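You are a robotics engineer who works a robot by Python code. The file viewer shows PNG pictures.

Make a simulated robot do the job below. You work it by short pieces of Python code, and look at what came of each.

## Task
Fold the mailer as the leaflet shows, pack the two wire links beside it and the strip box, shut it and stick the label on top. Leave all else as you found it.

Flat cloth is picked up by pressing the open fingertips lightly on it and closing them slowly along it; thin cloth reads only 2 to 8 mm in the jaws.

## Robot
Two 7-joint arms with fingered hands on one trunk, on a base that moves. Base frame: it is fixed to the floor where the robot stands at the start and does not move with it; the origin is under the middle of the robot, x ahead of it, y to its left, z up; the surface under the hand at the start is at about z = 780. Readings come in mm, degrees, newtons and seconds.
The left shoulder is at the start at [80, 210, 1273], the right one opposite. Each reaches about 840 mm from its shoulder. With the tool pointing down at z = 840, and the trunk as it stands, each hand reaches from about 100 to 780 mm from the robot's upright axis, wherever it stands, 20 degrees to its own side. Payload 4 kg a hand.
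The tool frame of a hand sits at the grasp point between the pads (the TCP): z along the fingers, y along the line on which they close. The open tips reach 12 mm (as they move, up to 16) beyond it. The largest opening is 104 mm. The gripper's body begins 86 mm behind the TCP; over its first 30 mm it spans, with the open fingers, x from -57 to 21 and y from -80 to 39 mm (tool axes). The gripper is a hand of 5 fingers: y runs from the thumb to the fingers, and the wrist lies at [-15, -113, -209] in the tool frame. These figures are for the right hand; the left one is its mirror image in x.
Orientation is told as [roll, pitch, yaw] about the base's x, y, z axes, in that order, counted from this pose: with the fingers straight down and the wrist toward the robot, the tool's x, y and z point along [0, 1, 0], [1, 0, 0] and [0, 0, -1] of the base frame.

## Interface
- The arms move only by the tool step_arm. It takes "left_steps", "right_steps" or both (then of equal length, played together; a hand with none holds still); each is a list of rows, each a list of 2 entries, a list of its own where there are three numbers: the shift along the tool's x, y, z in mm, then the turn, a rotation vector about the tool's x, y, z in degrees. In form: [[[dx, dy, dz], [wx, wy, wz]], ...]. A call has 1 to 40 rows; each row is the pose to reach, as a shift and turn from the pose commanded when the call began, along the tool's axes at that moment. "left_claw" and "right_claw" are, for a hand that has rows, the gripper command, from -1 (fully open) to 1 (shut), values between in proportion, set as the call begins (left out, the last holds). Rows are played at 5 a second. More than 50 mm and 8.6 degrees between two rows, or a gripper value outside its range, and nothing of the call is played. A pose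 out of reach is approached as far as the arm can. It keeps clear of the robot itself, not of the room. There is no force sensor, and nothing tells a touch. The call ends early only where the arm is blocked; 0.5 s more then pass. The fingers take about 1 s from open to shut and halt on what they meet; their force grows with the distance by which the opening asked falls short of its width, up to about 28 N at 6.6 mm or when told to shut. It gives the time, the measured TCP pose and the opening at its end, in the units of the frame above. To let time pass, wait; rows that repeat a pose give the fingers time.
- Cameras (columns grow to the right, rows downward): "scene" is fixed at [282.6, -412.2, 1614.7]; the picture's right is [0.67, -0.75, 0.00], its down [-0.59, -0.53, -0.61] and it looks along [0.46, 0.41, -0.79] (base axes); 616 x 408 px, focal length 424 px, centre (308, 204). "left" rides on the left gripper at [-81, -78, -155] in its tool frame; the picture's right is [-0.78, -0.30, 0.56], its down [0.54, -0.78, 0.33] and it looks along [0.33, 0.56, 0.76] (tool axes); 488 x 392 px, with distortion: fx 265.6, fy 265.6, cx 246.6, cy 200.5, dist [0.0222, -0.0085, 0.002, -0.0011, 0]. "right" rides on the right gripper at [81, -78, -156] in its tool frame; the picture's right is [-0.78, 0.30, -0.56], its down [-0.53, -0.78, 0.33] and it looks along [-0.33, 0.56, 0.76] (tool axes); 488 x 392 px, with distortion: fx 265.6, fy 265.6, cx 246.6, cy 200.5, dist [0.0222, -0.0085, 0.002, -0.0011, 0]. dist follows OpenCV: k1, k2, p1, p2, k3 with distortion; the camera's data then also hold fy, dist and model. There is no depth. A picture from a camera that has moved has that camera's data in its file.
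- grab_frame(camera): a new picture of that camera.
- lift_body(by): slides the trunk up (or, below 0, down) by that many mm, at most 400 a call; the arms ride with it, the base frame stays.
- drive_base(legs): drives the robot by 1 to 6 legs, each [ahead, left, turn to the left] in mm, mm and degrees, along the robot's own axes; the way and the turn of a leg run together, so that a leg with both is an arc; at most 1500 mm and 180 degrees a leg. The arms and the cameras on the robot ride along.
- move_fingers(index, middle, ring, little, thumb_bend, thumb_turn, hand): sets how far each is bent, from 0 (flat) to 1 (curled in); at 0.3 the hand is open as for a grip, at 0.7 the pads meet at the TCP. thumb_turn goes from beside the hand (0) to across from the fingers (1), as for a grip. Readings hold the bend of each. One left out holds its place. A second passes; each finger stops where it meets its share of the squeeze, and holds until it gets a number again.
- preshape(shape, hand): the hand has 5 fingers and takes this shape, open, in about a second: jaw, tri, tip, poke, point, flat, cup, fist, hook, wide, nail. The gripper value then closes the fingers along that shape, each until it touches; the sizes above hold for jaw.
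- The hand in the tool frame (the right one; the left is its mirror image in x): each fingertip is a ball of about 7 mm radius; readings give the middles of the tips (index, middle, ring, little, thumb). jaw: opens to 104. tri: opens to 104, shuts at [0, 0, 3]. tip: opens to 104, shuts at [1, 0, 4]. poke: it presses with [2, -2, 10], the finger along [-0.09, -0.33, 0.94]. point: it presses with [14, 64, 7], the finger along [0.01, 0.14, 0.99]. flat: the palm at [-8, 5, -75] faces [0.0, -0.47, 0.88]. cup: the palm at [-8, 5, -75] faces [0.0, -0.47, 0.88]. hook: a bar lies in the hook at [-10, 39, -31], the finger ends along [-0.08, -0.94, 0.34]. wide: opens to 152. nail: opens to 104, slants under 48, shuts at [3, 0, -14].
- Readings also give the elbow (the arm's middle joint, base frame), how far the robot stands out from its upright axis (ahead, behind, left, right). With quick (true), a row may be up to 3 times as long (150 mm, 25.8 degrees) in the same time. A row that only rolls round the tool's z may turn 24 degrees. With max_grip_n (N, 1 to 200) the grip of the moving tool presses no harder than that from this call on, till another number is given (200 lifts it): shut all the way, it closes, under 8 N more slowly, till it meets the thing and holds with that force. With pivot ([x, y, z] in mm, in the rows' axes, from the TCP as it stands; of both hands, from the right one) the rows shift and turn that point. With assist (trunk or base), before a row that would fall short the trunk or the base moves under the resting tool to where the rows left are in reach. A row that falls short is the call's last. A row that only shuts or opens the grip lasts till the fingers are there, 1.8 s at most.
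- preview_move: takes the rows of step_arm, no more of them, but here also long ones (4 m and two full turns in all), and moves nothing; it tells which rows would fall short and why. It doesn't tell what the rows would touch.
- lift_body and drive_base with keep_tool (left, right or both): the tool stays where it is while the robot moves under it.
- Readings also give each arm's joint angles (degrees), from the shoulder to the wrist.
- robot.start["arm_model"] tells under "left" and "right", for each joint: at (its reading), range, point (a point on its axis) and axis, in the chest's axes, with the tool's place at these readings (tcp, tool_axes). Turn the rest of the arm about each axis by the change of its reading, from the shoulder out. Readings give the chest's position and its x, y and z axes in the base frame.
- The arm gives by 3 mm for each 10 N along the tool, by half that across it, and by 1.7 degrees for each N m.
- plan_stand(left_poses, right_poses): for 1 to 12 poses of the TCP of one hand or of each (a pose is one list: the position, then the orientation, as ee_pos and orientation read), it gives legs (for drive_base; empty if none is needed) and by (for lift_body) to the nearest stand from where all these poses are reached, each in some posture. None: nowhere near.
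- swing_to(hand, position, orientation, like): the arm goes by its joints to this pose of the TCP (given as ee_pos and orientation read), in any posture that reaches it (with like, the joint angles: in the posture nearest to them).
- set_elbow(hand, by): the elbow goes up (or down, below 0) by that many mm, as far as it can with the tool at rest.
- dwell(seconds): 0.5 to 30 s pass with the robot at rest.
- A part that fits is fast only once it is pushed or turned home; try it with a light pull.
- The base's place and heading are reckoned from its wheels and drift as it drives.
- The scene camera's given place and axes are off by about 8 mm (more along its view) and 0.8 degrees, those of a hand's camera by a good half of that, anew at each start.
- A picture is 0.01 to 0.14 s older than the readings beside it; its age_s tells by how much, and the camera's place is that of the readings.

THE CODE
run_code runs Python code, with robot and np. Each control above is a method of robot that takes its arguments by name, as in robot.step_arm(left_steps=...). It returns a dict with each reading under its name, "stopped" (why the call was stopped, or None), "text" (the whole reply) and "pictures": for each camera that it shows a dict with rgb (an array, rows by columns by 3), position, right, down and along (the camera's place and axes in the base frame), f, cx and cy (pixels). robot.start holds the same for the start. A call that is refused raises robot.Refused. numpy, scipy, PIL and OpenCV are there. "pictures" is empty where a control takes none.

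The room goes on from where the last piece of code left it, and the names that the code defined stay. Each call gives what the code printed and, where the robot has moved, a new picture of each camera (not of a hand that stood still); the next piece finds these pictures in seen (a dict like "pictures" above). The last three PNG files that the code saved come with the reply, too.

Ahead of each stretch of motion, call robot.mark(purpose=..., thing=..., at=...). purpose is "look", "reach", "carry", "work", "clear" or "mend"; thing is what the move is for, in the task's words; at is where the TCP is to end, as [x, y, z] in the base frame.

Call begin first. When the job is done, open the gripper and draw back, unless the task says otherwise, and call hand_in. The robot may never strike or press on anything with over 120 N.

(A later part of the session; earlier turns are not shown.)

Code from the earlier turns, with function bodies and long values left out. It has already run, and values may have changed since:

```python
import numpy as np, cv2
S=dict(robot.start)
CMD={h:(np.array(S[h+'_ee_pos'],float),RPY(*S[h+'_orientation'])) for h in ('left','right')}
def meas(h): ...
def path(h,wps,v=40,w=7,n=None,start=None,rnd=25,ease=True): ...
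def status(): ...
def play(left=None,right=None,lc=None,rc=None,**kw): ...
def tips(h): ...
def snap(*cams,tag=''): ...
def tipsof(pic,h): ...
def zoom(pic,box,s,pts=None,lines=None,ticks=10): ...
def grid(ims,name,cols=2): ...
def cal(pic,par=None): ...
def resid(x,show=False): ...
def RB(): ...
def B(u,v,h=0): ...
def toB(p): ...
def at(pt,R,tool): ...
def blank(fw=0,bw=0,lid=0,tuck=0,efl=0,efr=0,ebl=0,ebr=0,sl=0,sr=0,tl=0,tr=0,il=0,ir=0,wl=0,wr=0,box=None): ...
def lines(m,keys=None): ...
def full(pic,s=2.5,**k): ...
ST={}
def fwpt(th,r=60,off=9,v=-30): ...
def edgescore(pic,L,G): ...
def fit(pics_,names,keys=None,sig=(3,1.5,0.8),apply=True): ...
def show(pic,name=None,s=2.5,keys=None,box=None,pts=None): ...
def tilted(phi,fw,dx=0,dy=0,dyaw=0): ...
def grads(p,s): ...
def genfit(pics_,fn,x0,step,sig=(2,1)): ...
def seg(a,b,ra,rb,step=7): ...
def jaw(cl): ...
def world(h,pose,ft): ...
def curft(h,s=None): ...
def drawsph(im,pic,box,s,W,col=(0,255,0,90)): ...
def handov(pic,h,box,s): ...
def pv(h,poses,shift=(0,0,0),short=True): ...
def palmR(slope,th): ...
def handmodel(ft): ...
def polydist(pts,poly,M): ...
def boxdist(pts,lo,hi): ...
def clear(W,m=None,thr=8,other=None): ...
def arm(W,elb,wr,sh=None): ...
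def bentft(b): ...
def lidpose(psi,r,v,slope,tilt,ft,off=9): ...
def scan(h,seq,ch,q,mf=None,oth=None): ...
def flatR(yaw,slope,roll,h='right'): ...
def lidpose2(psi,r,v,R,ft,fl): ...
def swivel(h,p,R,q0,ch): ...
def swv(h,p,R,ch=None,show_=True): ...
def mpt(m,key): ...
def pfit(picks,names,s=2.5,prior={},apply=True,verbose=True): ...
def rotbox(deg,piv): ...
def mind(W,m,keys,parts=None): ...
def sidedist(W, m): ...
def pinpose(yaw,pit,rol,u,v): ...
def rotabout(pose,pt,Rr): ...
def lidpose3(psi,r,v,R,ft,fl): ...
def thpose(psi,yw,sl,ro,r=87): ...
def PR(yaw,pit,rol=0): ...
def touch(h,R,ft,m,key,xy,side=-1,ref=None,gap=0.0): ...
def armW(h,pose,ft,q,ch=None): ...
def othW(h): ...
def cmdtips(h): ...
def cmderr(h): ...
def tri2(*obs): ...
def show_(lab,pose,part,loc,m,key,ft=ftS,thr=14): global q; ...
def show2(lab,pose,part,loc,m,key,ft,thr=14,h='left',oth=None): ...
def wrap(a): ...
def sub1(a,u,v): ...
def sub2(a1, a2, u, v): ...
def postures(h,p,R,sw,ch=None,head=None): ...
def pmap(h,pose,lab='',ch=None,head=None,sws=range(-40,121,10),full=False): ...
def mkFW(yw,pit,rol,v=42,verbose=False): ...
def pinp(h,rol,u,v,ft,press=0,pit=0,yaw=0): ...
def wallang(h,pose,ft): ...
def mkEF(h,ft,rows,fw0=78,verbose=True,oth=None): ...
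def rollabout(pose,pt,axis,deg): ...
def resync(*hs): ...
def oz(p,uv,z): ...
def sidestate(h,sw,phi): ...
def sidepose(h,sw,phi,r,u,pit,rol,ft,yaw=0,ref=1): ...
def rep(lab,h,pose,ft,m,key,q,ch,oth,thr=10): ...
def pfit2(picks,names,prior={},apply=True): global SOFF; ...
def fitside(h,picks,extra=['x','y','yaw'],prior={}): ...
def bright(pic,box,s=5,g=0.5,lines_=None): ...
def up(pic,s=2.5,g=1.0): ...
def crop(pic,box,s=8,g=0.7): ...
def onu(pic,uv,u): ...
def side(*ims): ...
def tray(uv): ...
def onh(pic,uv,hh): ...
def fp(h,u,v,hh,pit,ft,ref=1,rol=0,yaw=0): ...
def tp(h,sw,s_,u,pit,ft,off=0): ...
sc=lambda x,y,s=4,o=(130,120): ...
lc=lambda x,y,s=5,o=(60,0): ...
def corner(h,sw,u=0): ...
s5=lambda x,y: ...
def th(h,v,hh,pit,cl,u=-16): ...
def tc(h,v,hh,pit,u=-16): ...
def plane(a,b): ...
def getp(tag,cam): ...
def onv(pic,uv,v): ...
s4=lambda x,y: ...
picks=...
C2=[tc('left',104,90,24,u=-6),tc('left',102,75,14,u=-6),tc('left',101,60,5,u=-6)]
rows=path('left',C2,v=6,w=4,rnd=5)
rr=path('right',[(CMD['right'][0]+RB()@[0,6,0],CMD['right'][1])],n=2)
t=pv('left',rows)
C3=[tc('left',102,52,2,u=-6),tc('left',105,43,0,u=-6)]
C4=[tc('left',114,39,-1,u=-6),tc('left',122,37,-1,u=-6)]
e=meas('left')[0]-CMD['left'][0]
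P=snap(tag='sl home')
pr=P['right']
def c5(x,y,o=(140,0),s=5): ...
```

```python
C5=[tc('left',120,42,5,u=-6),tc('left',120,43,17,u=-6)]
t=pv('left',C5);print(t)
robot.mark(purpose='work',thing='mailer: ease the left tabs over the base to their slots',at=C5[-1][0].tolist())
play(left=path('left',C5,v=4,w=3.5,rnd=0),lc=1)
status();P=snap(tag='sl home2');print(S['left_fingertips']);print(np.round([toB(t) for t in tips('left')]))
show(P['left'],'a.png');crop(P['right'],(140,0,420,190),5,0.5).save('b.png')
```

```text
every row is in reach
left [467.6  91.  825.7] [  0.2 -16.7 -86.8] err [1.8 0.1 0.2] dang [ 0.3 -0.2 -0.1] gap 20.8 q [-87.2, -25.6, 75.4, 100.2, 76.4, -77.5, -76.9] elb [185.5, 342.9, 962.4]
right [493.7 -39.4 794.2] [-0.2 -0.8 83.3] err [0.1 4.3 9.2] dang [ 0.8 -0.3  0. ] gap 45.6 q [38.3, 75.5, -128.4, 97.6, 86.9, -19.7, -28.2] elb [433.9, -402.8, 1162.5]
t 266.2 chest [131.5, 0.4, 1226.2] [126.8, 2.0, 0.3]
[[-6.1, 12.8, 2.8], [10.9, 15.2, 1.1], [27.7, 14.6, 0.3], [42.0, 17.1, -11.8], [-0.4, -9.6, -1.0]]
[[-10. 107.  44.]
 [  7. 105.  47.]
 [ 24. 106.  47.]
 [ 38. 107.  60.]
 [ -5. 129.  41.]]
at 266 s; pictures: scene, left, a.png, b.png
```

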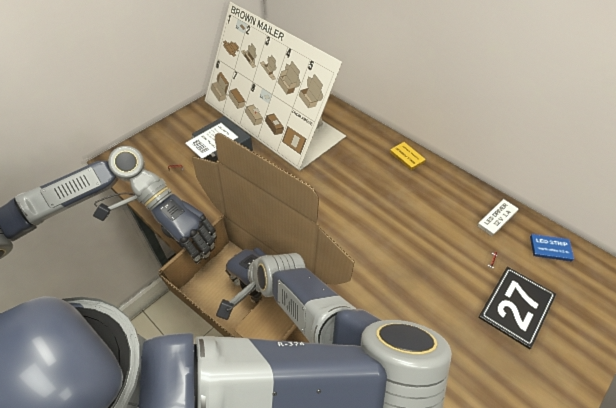

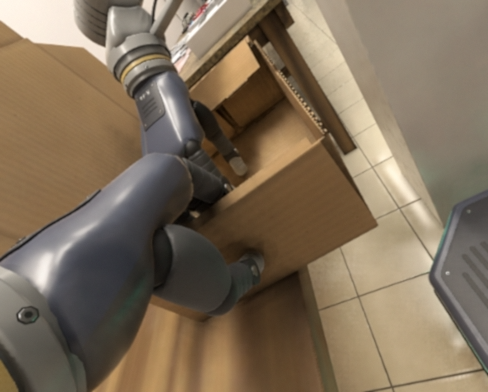

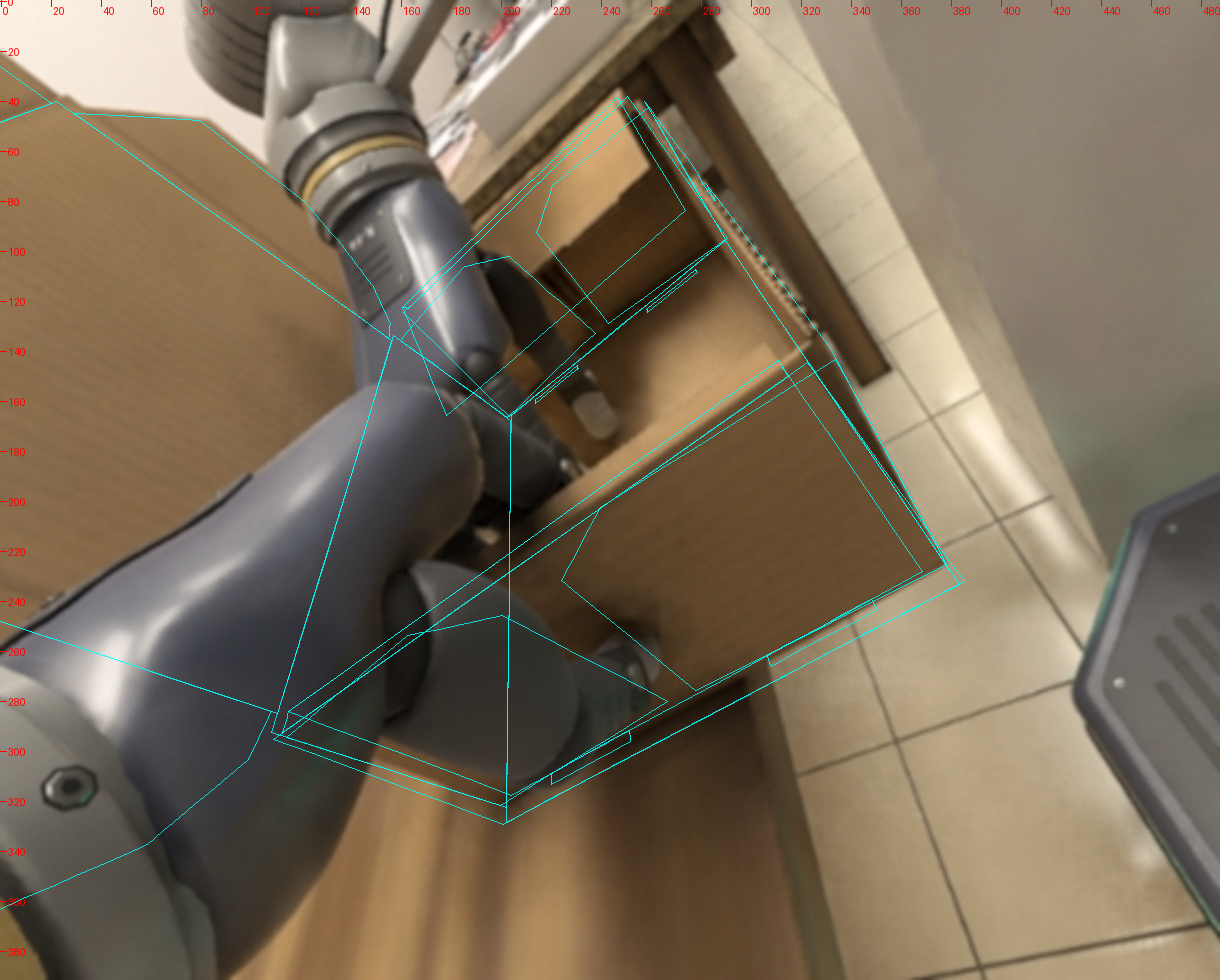

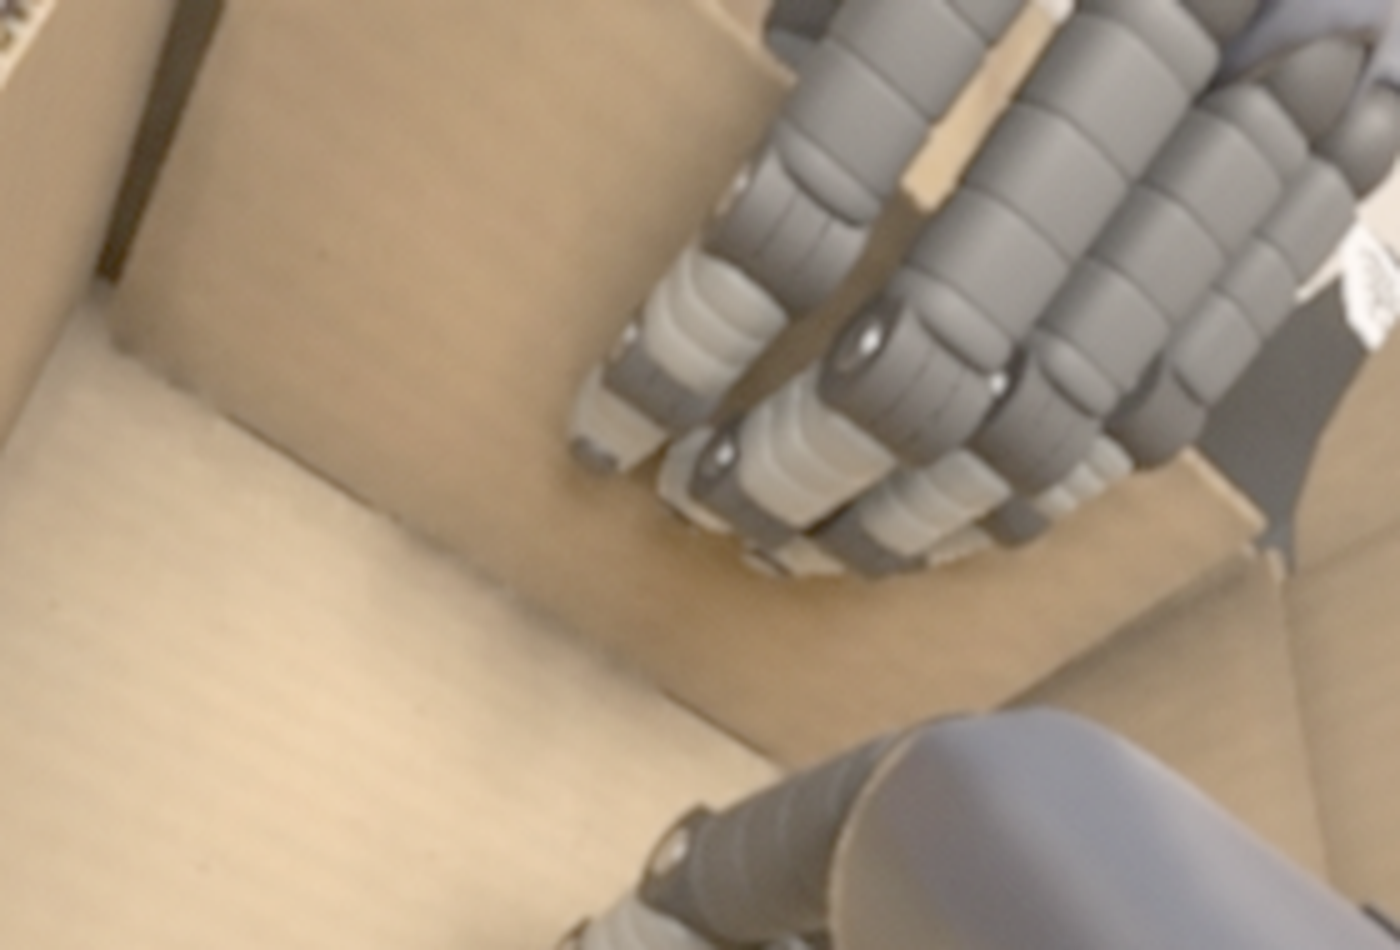

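```python
C6=[tc('left',125,45,26,u=-6)]
t=pv('left',C6);print(t)
play(left=path('left',C6,v=2,w=2.5),lc=1)
status();P=snap(tag='sl home3');print(S['left_fingertips']);print(np.round([toB(t) for t in tips('left')]))
show(P['left'],'a.png');crop(P['right'],(140,0,420,190),5,0.5).save('b.png')
```

```text
every row is in reach
left [466.8  92.7 826.4] [ -0.  -24.1 -87.3] err [ 1.3 -3.2 -1.1] dang [ 1.9  0.1 -0.6] gap 14.1 q [-83.9, -24.9, 75.6, 95.5, 84.8, -79.3, -85.2] elb [175.0, 337.5, 956.0]
right [495.7 -39.6 792.7] [-0.1 -0.8 83.3] err [2.1 4.1 7.7] dang [ 0.8 -0.2  0. ] gap 46.7 q [38.1, 75.4, -128.4, 97.6, 86.8, -19.6, -28.0] elb [433.9, -402.8, 1162.5]
t 267.9 chest [132.5, -0.7, 1228.0] [126.8, 1.8, 0.3]
[[-7.6, 10.2, 3.0], [10.9, 12.2, 2.6], [26.9, 12.1, -0.2], [41.6, 18.9, -12.0], [-0.2, -9.0, 1.9]]
[[-13. 111.  45.]
 [  6. 109.  47.]
 [ 22. 110.  49.]
 [ 37. 109.  63.]
 [ -5. 129.  38.]]
at 268 s; pictures: scene, left, a.png, b.png
```

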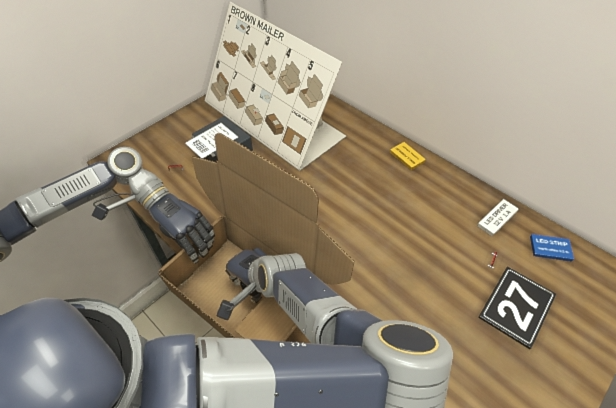

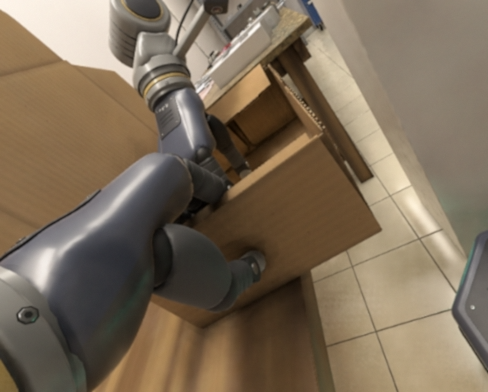

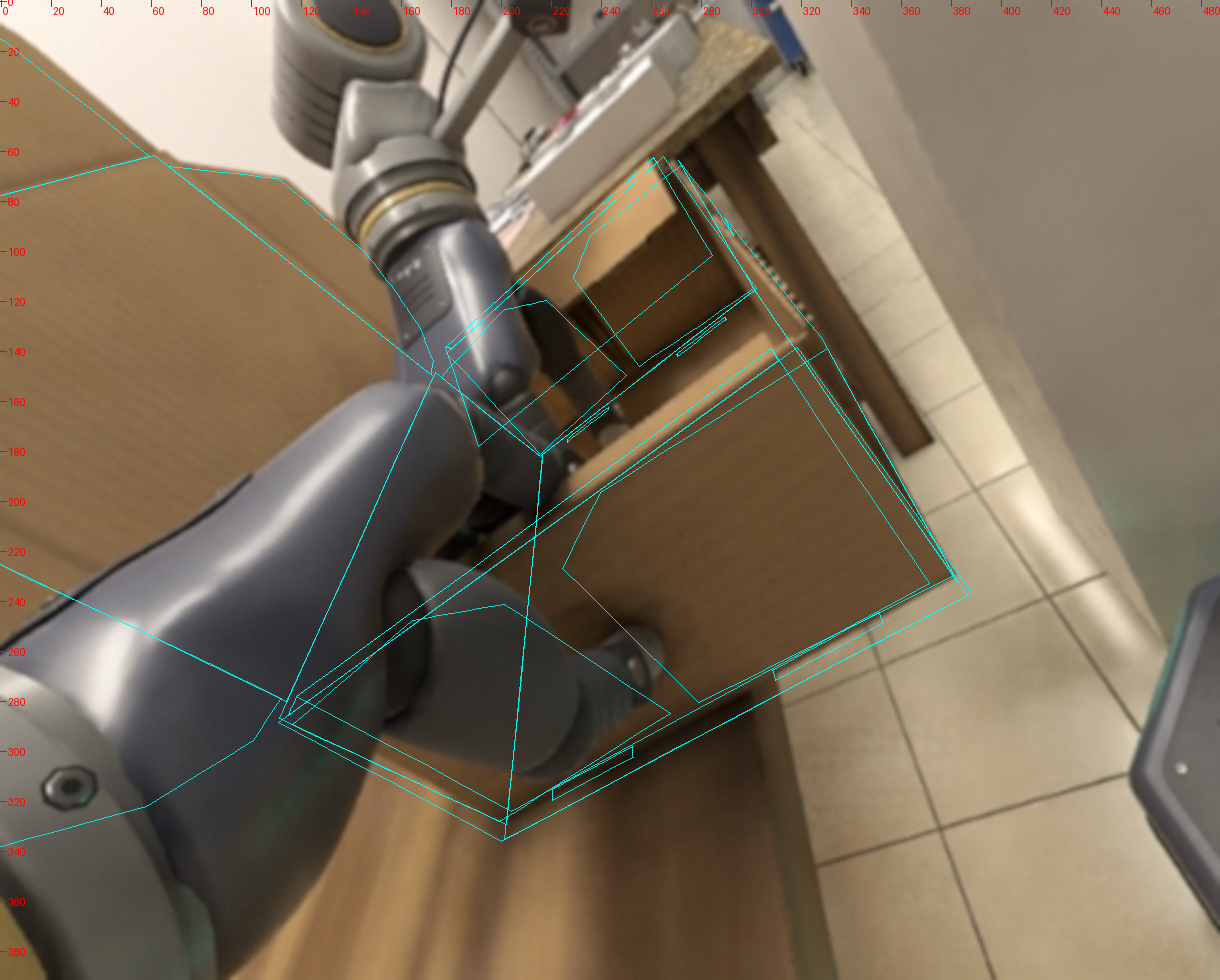

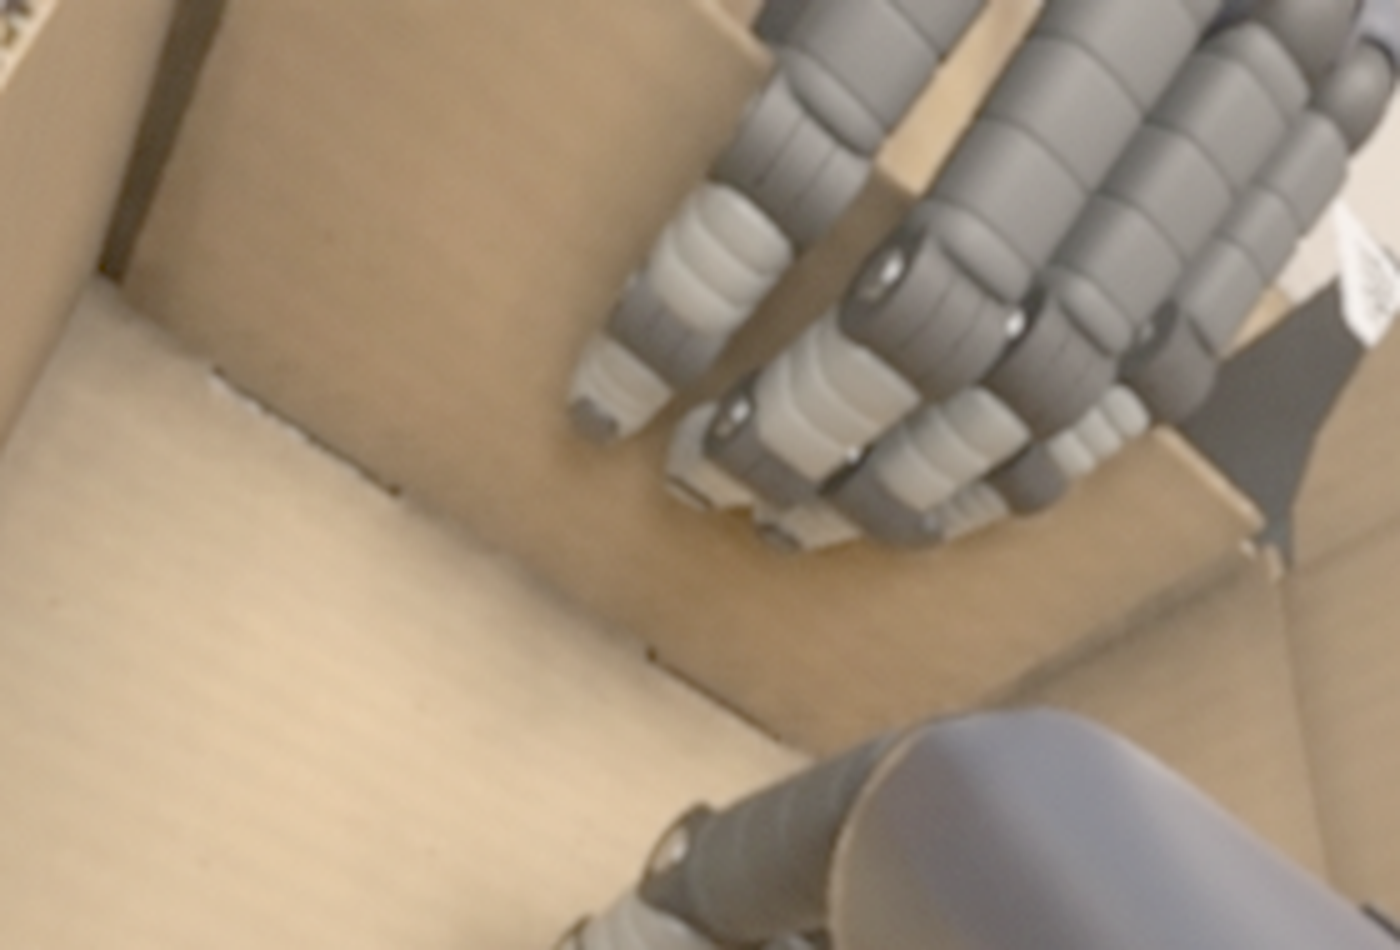

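```python
pb=P['right']
C7=[tc('left',122,40,10,u=-6),tc('left',122,35,-6,u=-6)]
t=pv('left',C7);print(t)
robot.mark(purpose='work',thing='mailer: seat the left tabs in their slots',at=C7[-1][0].tolist())
play(left=path('left',C7,v=3,w=5,rnd=0),lc=1)
status();P=snap(tag='sl seat');print(S['left_fingertips']);print(np.round([toB(t) for t in tips('left')]))
side(crop(pb,(145,45,235,115),8,0.55),crop(P['right'],(145,45,235,115),8,0.55)).save('a.png');crop(P['right'],(140,0,420,190),5,0.5).save('b.png')
side(crop(pb,(355,70,415,130),10,0.6),crop(P['right'],(355,70,415,130),10,0.6)).save('c.png')
```

```text
every row is in reach
left [465.2  90.2 823.6] [  0.5   5.2 -86.5] err [-0.4 -2.7  6.1] dang [-0.8 -0.5  0.1] gap 11.1 q [-106.8, -20.1, 86.7, 107.4, 48.0, -88.2, -57.7] elb [223.3, 314.0, 945.4]
right [495.5 -39.2 792.7] [-0.2 -0.8 83.2] err [1.9 4.5 7.7] dang [ 0.8 -0.3 -0.1] gap 46.2 q [38.2, 75.4, -128.4, 97.4, 86.9, -19.6, -28.3] elb [433.9, -402.8, 1162.5]
t 270.0 chest [131.4, 0.0, 1227.9] [126.8, 1.9, 0.3]
[[-2.6, 9.0, 2.6], [11.2, 9.7, 0.3], [26.9, 9.7, -1.0], [42.3, 14.3, -13.3], [1.3, -9.2, 0.7]]
[[ -9. 111.  38.]
 [  5. 110.  40.]
 [ 20. 110.  41.]
 [ 36. 104.  53.]
 [ -5. 129.  41.]]
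at 270 s; pictures: scene, left, a.png, b.png, c.png
```

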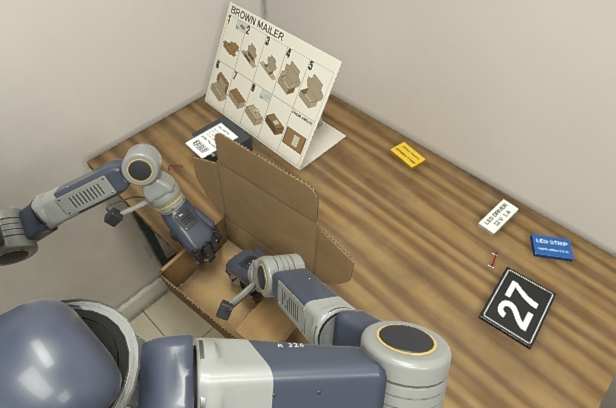

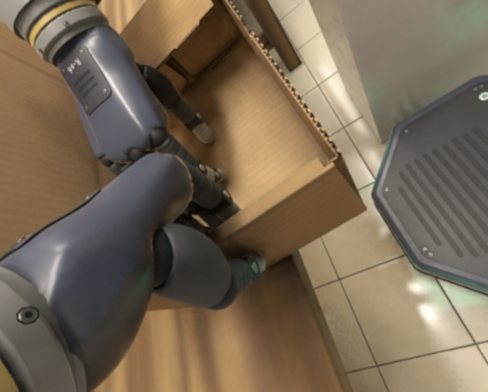

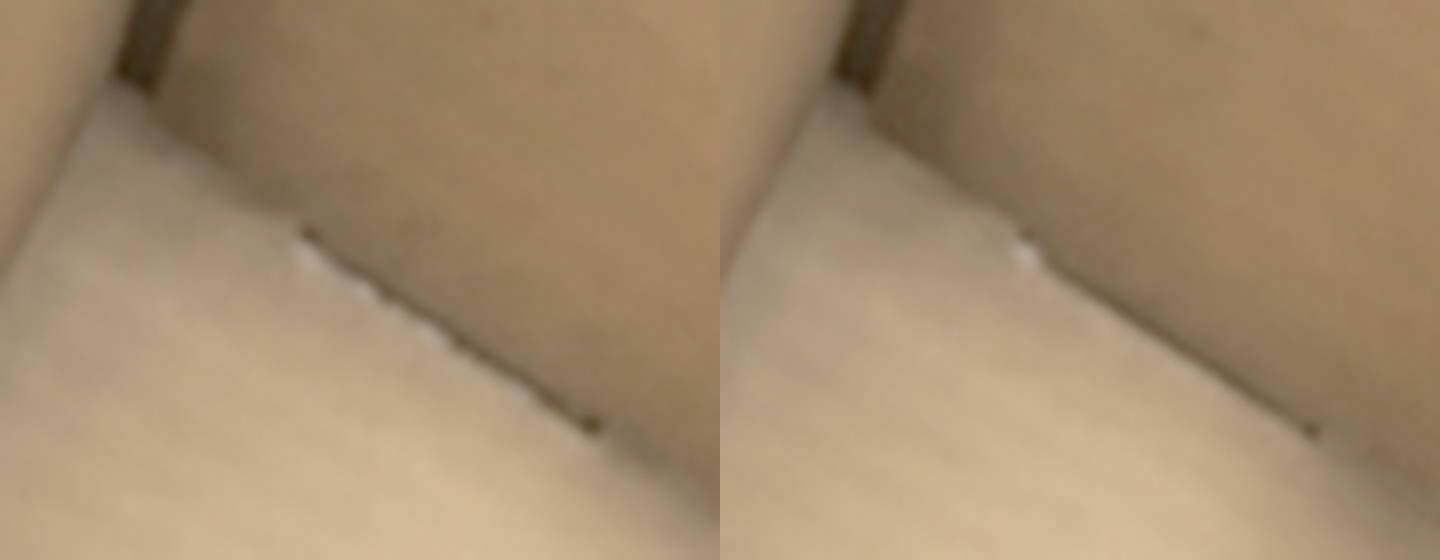

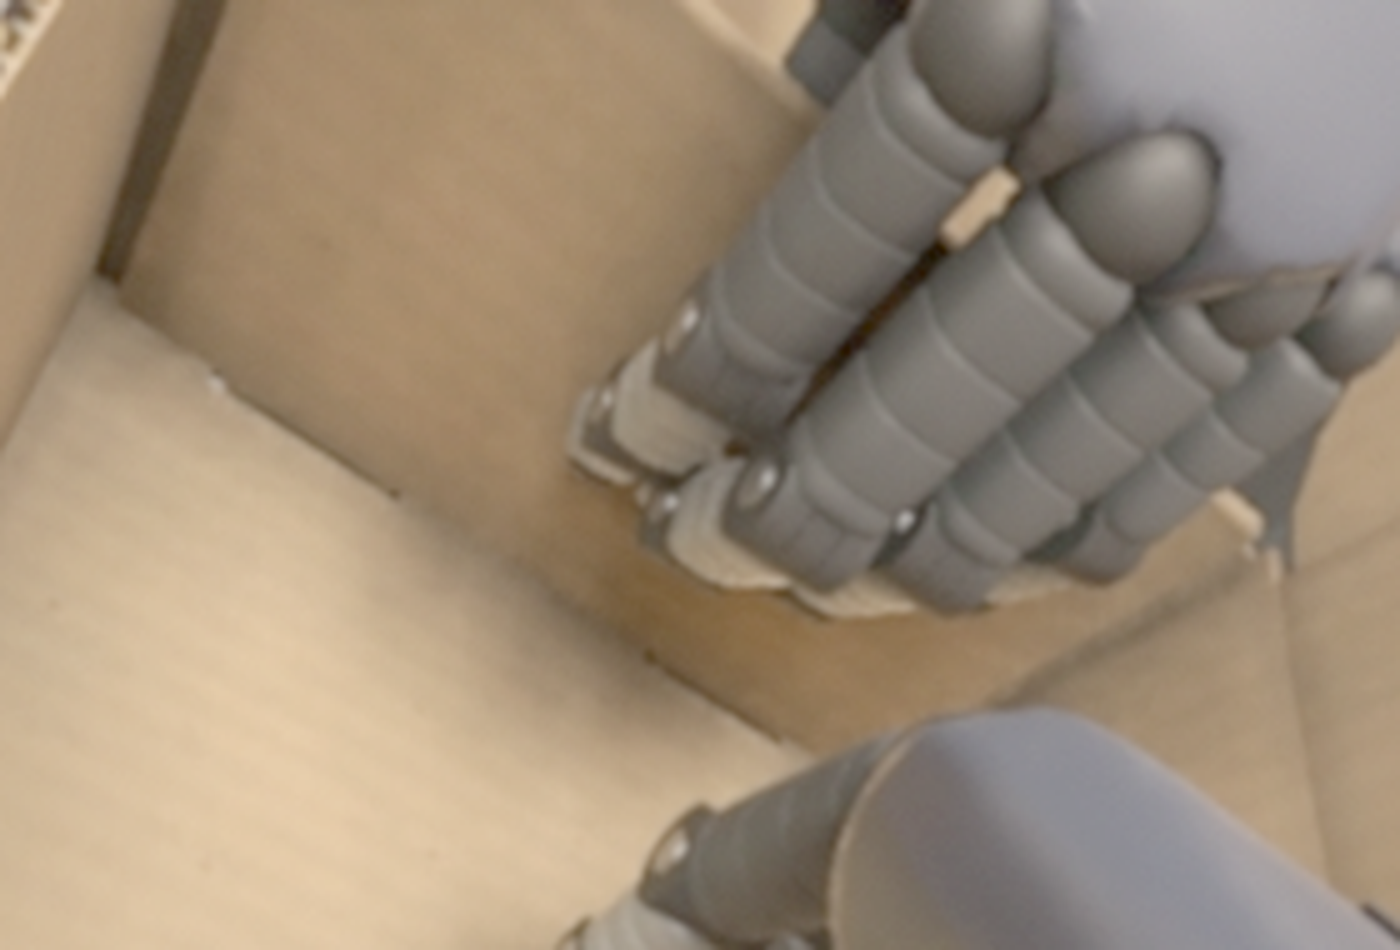

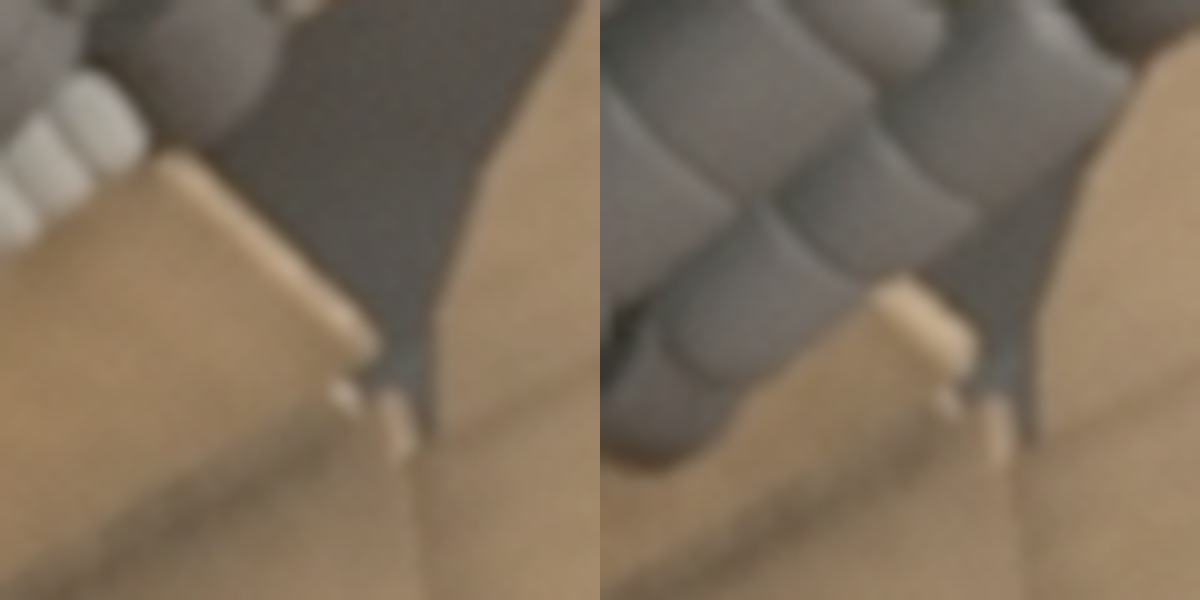

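```python
pb=P['right']
robot.mark(purpose='clear',thing='mailer: let go of the left double wall',at=tc('left',120,40,-3,u=-6)[0].tolist())
play(left=path('left',[tc('left',120,38,-5,u=-6)],n=3),lc=0.62)
status();P=snap(tag='sl test');print(S['left_fingertips']);print(np.round([toB(t) for t in tips('left')]))
side(crop(pb,(145,45,235,115),8,0.55),crop(P['right'],(145,45,235,115),8,0.55)).save('a.png');crop(P['right'],(140,0,420,190),5,0.5).save('b.png')
```

```text
left [465.9  91.  819.4] [  0.4   5.  -86.6] err [ 0.1  0.1 -1.1] dang [ 0.  -0.4  0. ] gap 20.4 q [-105.2, -19.7, 85.3, 107.1, 47.9, -87.7, -58.6] elb [215.1, 310.5, 943.6]
right [495.7 -39.2 792.7] [-0.1 -0.8 83.2] err [2.1 4.5 7.7] dang [ 0.8 -0.2 -0.1] gap 46.2 q [38.2, 75.4, -128.4, 97.6, 86.9, -19.6, -28.2] elb [433.9, -402.8, 1162.5]
t 271.8 chest [131.8, 0.8, 1226.7] [126.8, 1.9, 0.3]
[[-5.8, 16.9, 3.8], [10.8, 17.3, 4.4], [26.6, 17.5, 0.1], [41.9, 18.6, -12.4], [-0.2, -17.5, 2.8]]
[[-12. 104.  32.]
 [  5. 103.  31.]
 [ 21. 103.  35.]
 [ 36. 101.  48.]
 [ -6. 138.  36.]]
at 272 s; pictures: scene, left, a.png, b.png
```

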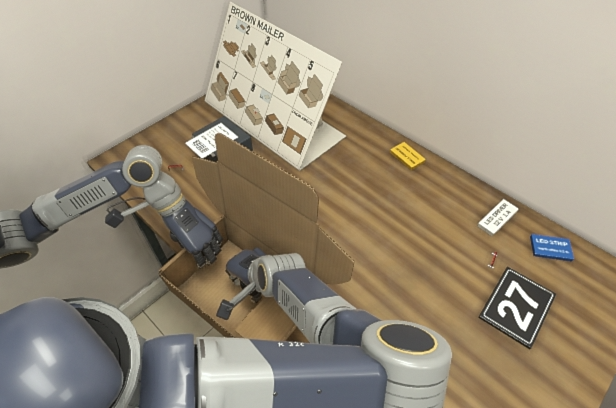

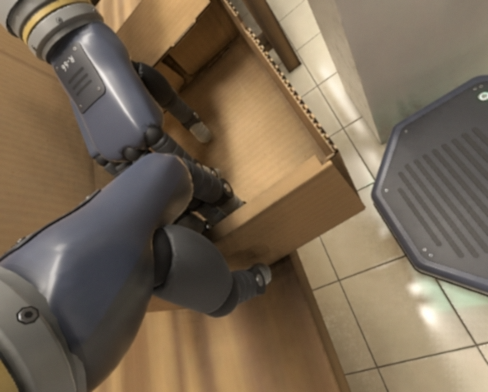

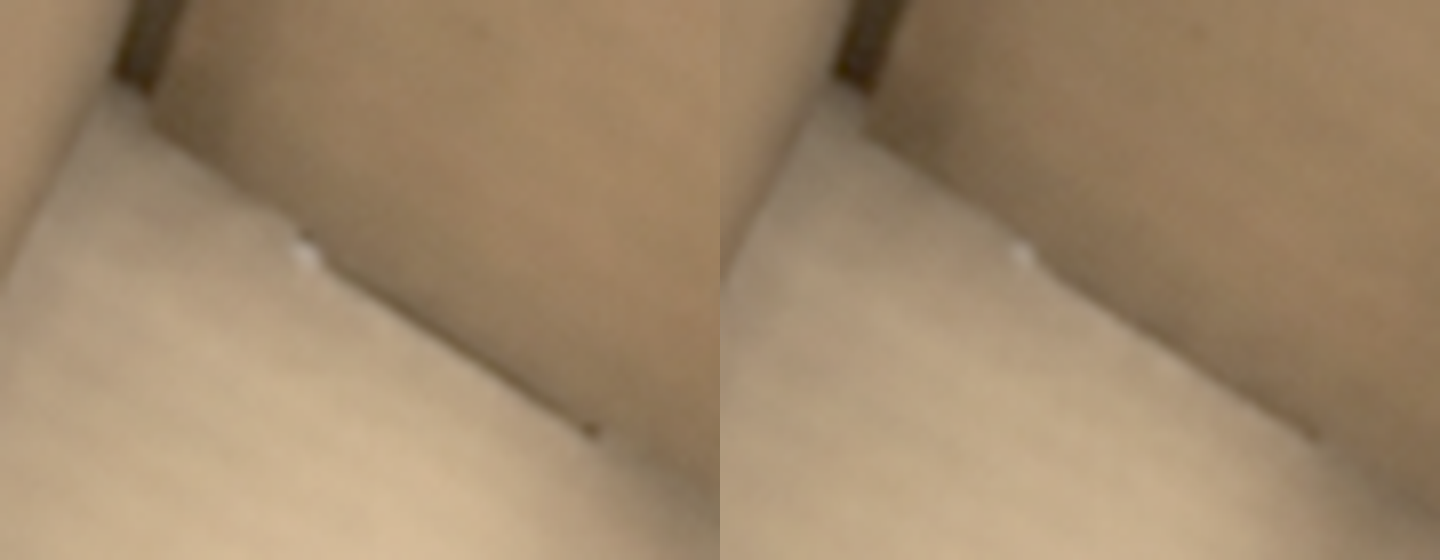

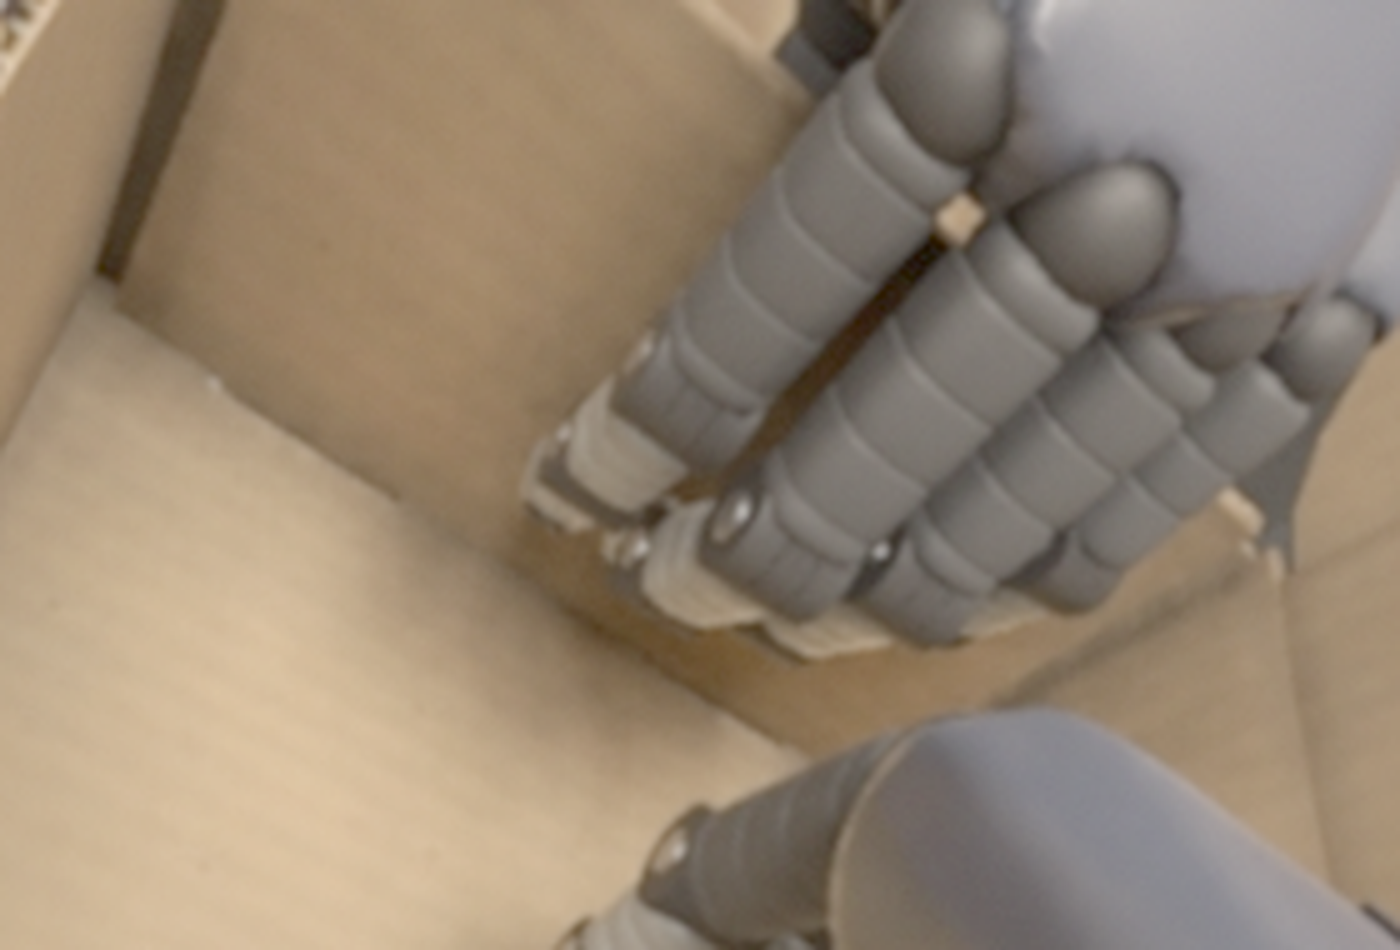

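```python
crop(P['left'],(110,0,330,170),6,0.45).save('a.png');up(P['right'],2.5,0.6).save('b.png');crop(P['scene'],(100,120,380,400),4,0.7).save('c.png')
```

```text
at 272 s; pictures: a.png, b.png, c.png
```

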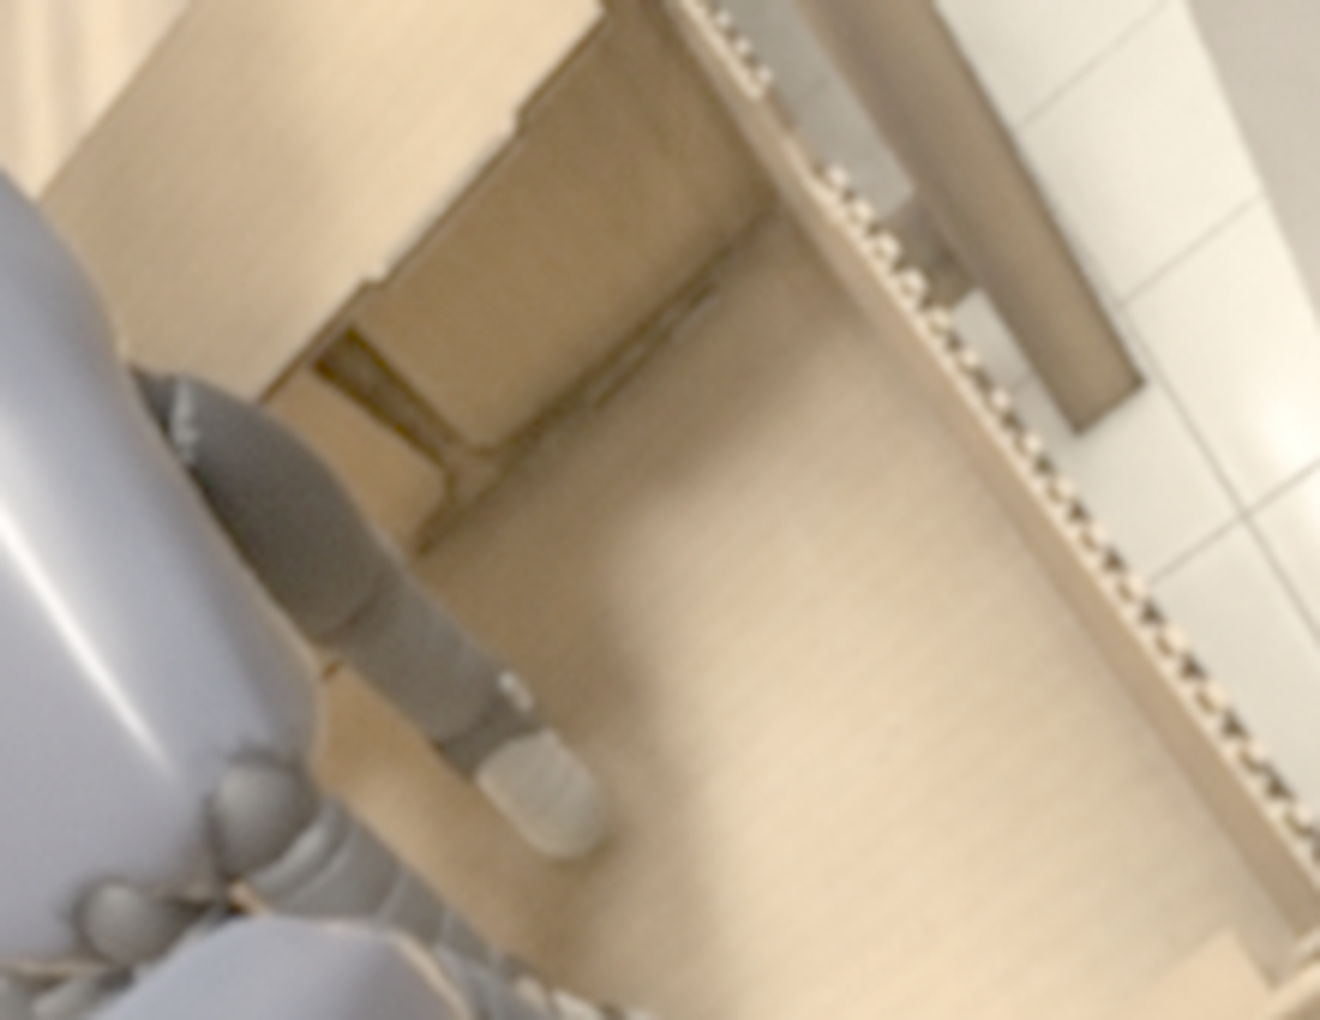

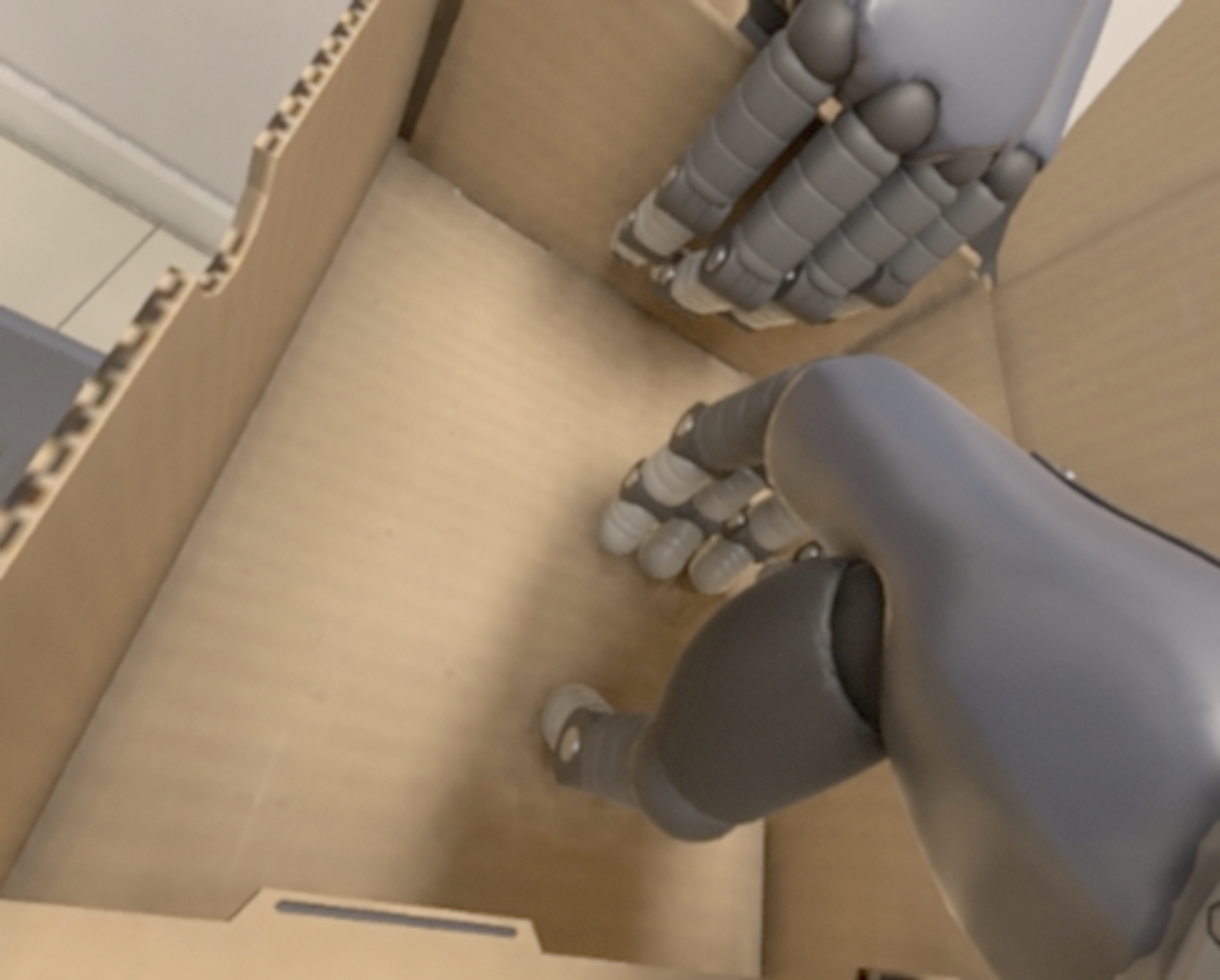

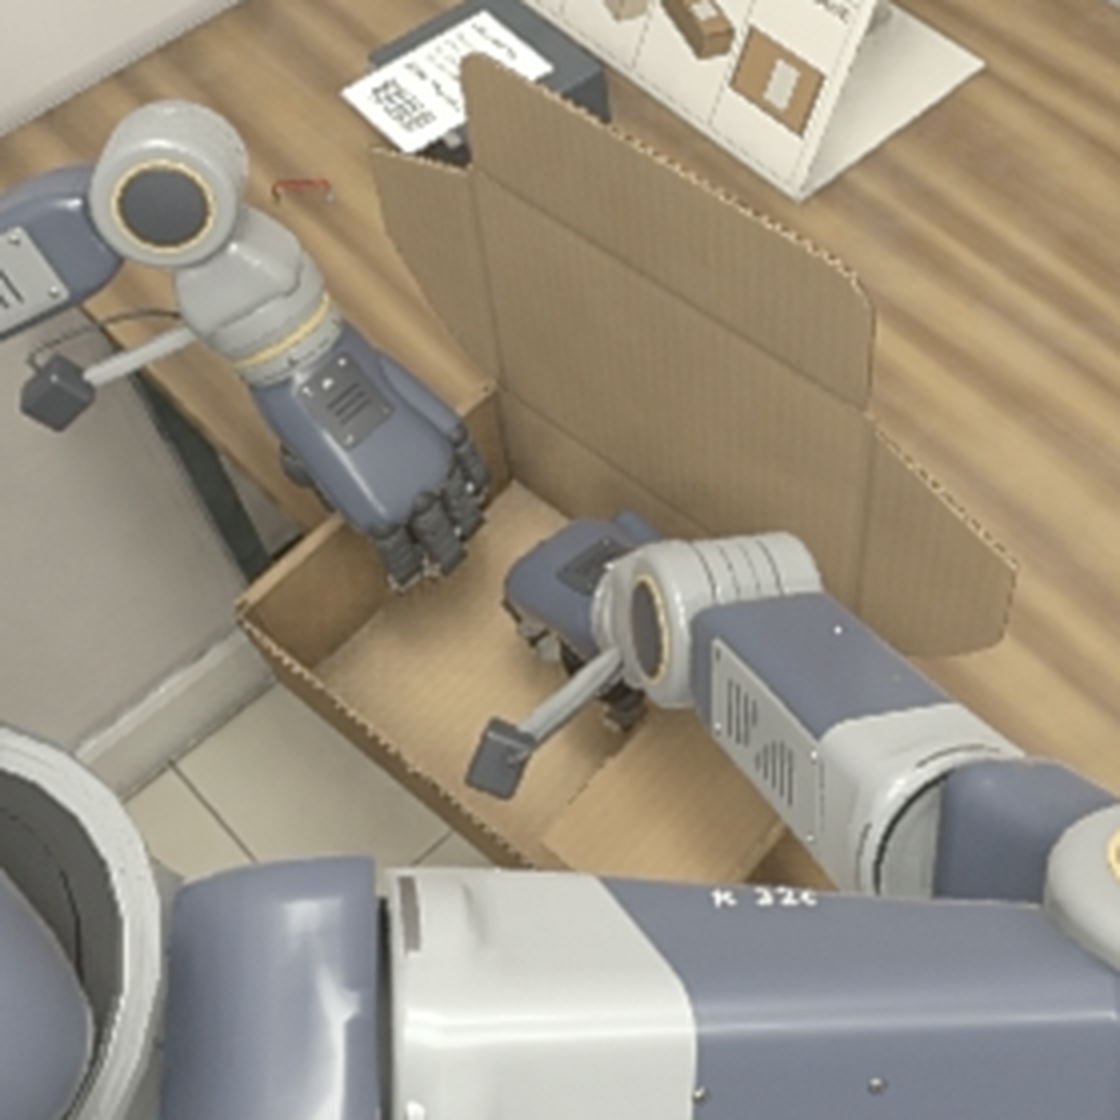

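```python
l6=lambda x,y:lc(x,y,6,(110,0))
ST.update(sr=76,tr=50,ir=60,efr=87,ebr=87)
picks=[(P['right'],{('il',1):(411,158),('fw',8):(400,138),('ir',-65.5,-86.5):(230,918),('ir',-26,-86.5):(543,952),('fw',3):(208,292),('bw',2):(990,285),('slot1-1',1):(457,192),('slot1-1',0):(550,250)}),
(P['left'],{('ir',-65.5,-86.5):l6(517,118),('ir',-26,-86.5):l6(365,283),('slot-1-1',1):l6(715,285),('slot-1-1',0):l6(597,403),('efr',1):l6(470,457),('ebr',1):l6(448,480),('ir',-40,0):l6(187,0)}),
(P['scene'],{('lid',1):s4(868,412),('lid',2):s4(472,168),('wr',5):s4(1016,567),('fw',7):s4(240,618),('ir',1):s4(540,845),('bw',3):s4(513,480)})]
del picks[1][1][('ir',-40,0)]
pfit2(picks,['x','y','yaw','sr','tr','ir','fw','bw','efr','ebr'],prior={'tr':8,'ir':8,'sr':20})
m=blank(**ST)
for k in ('sr','ir','efr','ebr'): print(k,np.round([toB(p) for p in m[k][:-1]]).tolist())
show(P['left'],'a.png');show(P['scene'],'c.png',s=4,box=(100,120,380,400))
print(np.round(toB(meas('right')[0])),np.round(toB(meas('left')[0])))
```

```text
c [481.72 -36.23 782.5 ] yaw 3.5 tilt [0 0] scene off [-0.7 -2.5] {'fw': 86.2, 'bw': 86.3, 'lid': 0.0, 'wr': 1.0, 'ebr': 85.9, 'efl': 89.0, 'ebl': 89.7, 'efr': 88.0, 'sr': 72.2, 'tr': 54.2, 'ir': 64.3, 'sl': 90.0, 'tl': 90.0, 'il': 90.0}
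rms 2.83 [('right', ('il', 1), [2.3, -4.4]), ('right', ('ir', -65.5, -86.5), [-14.5, -0.9]), ('right', ('bw', 2), [2.0, -3.8]), ('left', ('ir', -65.5, -86.5), [3.0, -0.3]), ('left', ('ir', -26, -86.5), [-0.5, 4.2]), ('left', ('slot-1-1', 0), [-1.1, 3.3])]
sr [[-87.0, -133.0, 0.0], [-87.0, -161.0, 86.0], [87.0, -161.0, 86.0], [88.0, -133.0, 0.0]]
ir [[-83.0, -157.0, 91.0], [-80.0, -72.0, 75.0], [80.0, -72.0, 75.0], [83.0, -157.0, 91.0]]
efr [[-86.0, -128.0, 3.0], [-5.0, -131.0, 8.0], [-10.0, -131.0, 75.0], [-32.0, -130.0, 87.0], [-92.0, -128.0, 83.0]]
ebr [[86.0, -128.0, 3.0], [5.0, -133.0, 8.0], [10.0, -133.0, 75.0], [32.0, -132.0, 88.0], [92.0, -128.0, 84.0]]
[14. -4. 10.] [ -8. 128.  37.]
at 272 s; pictures: a.png, c.png
```

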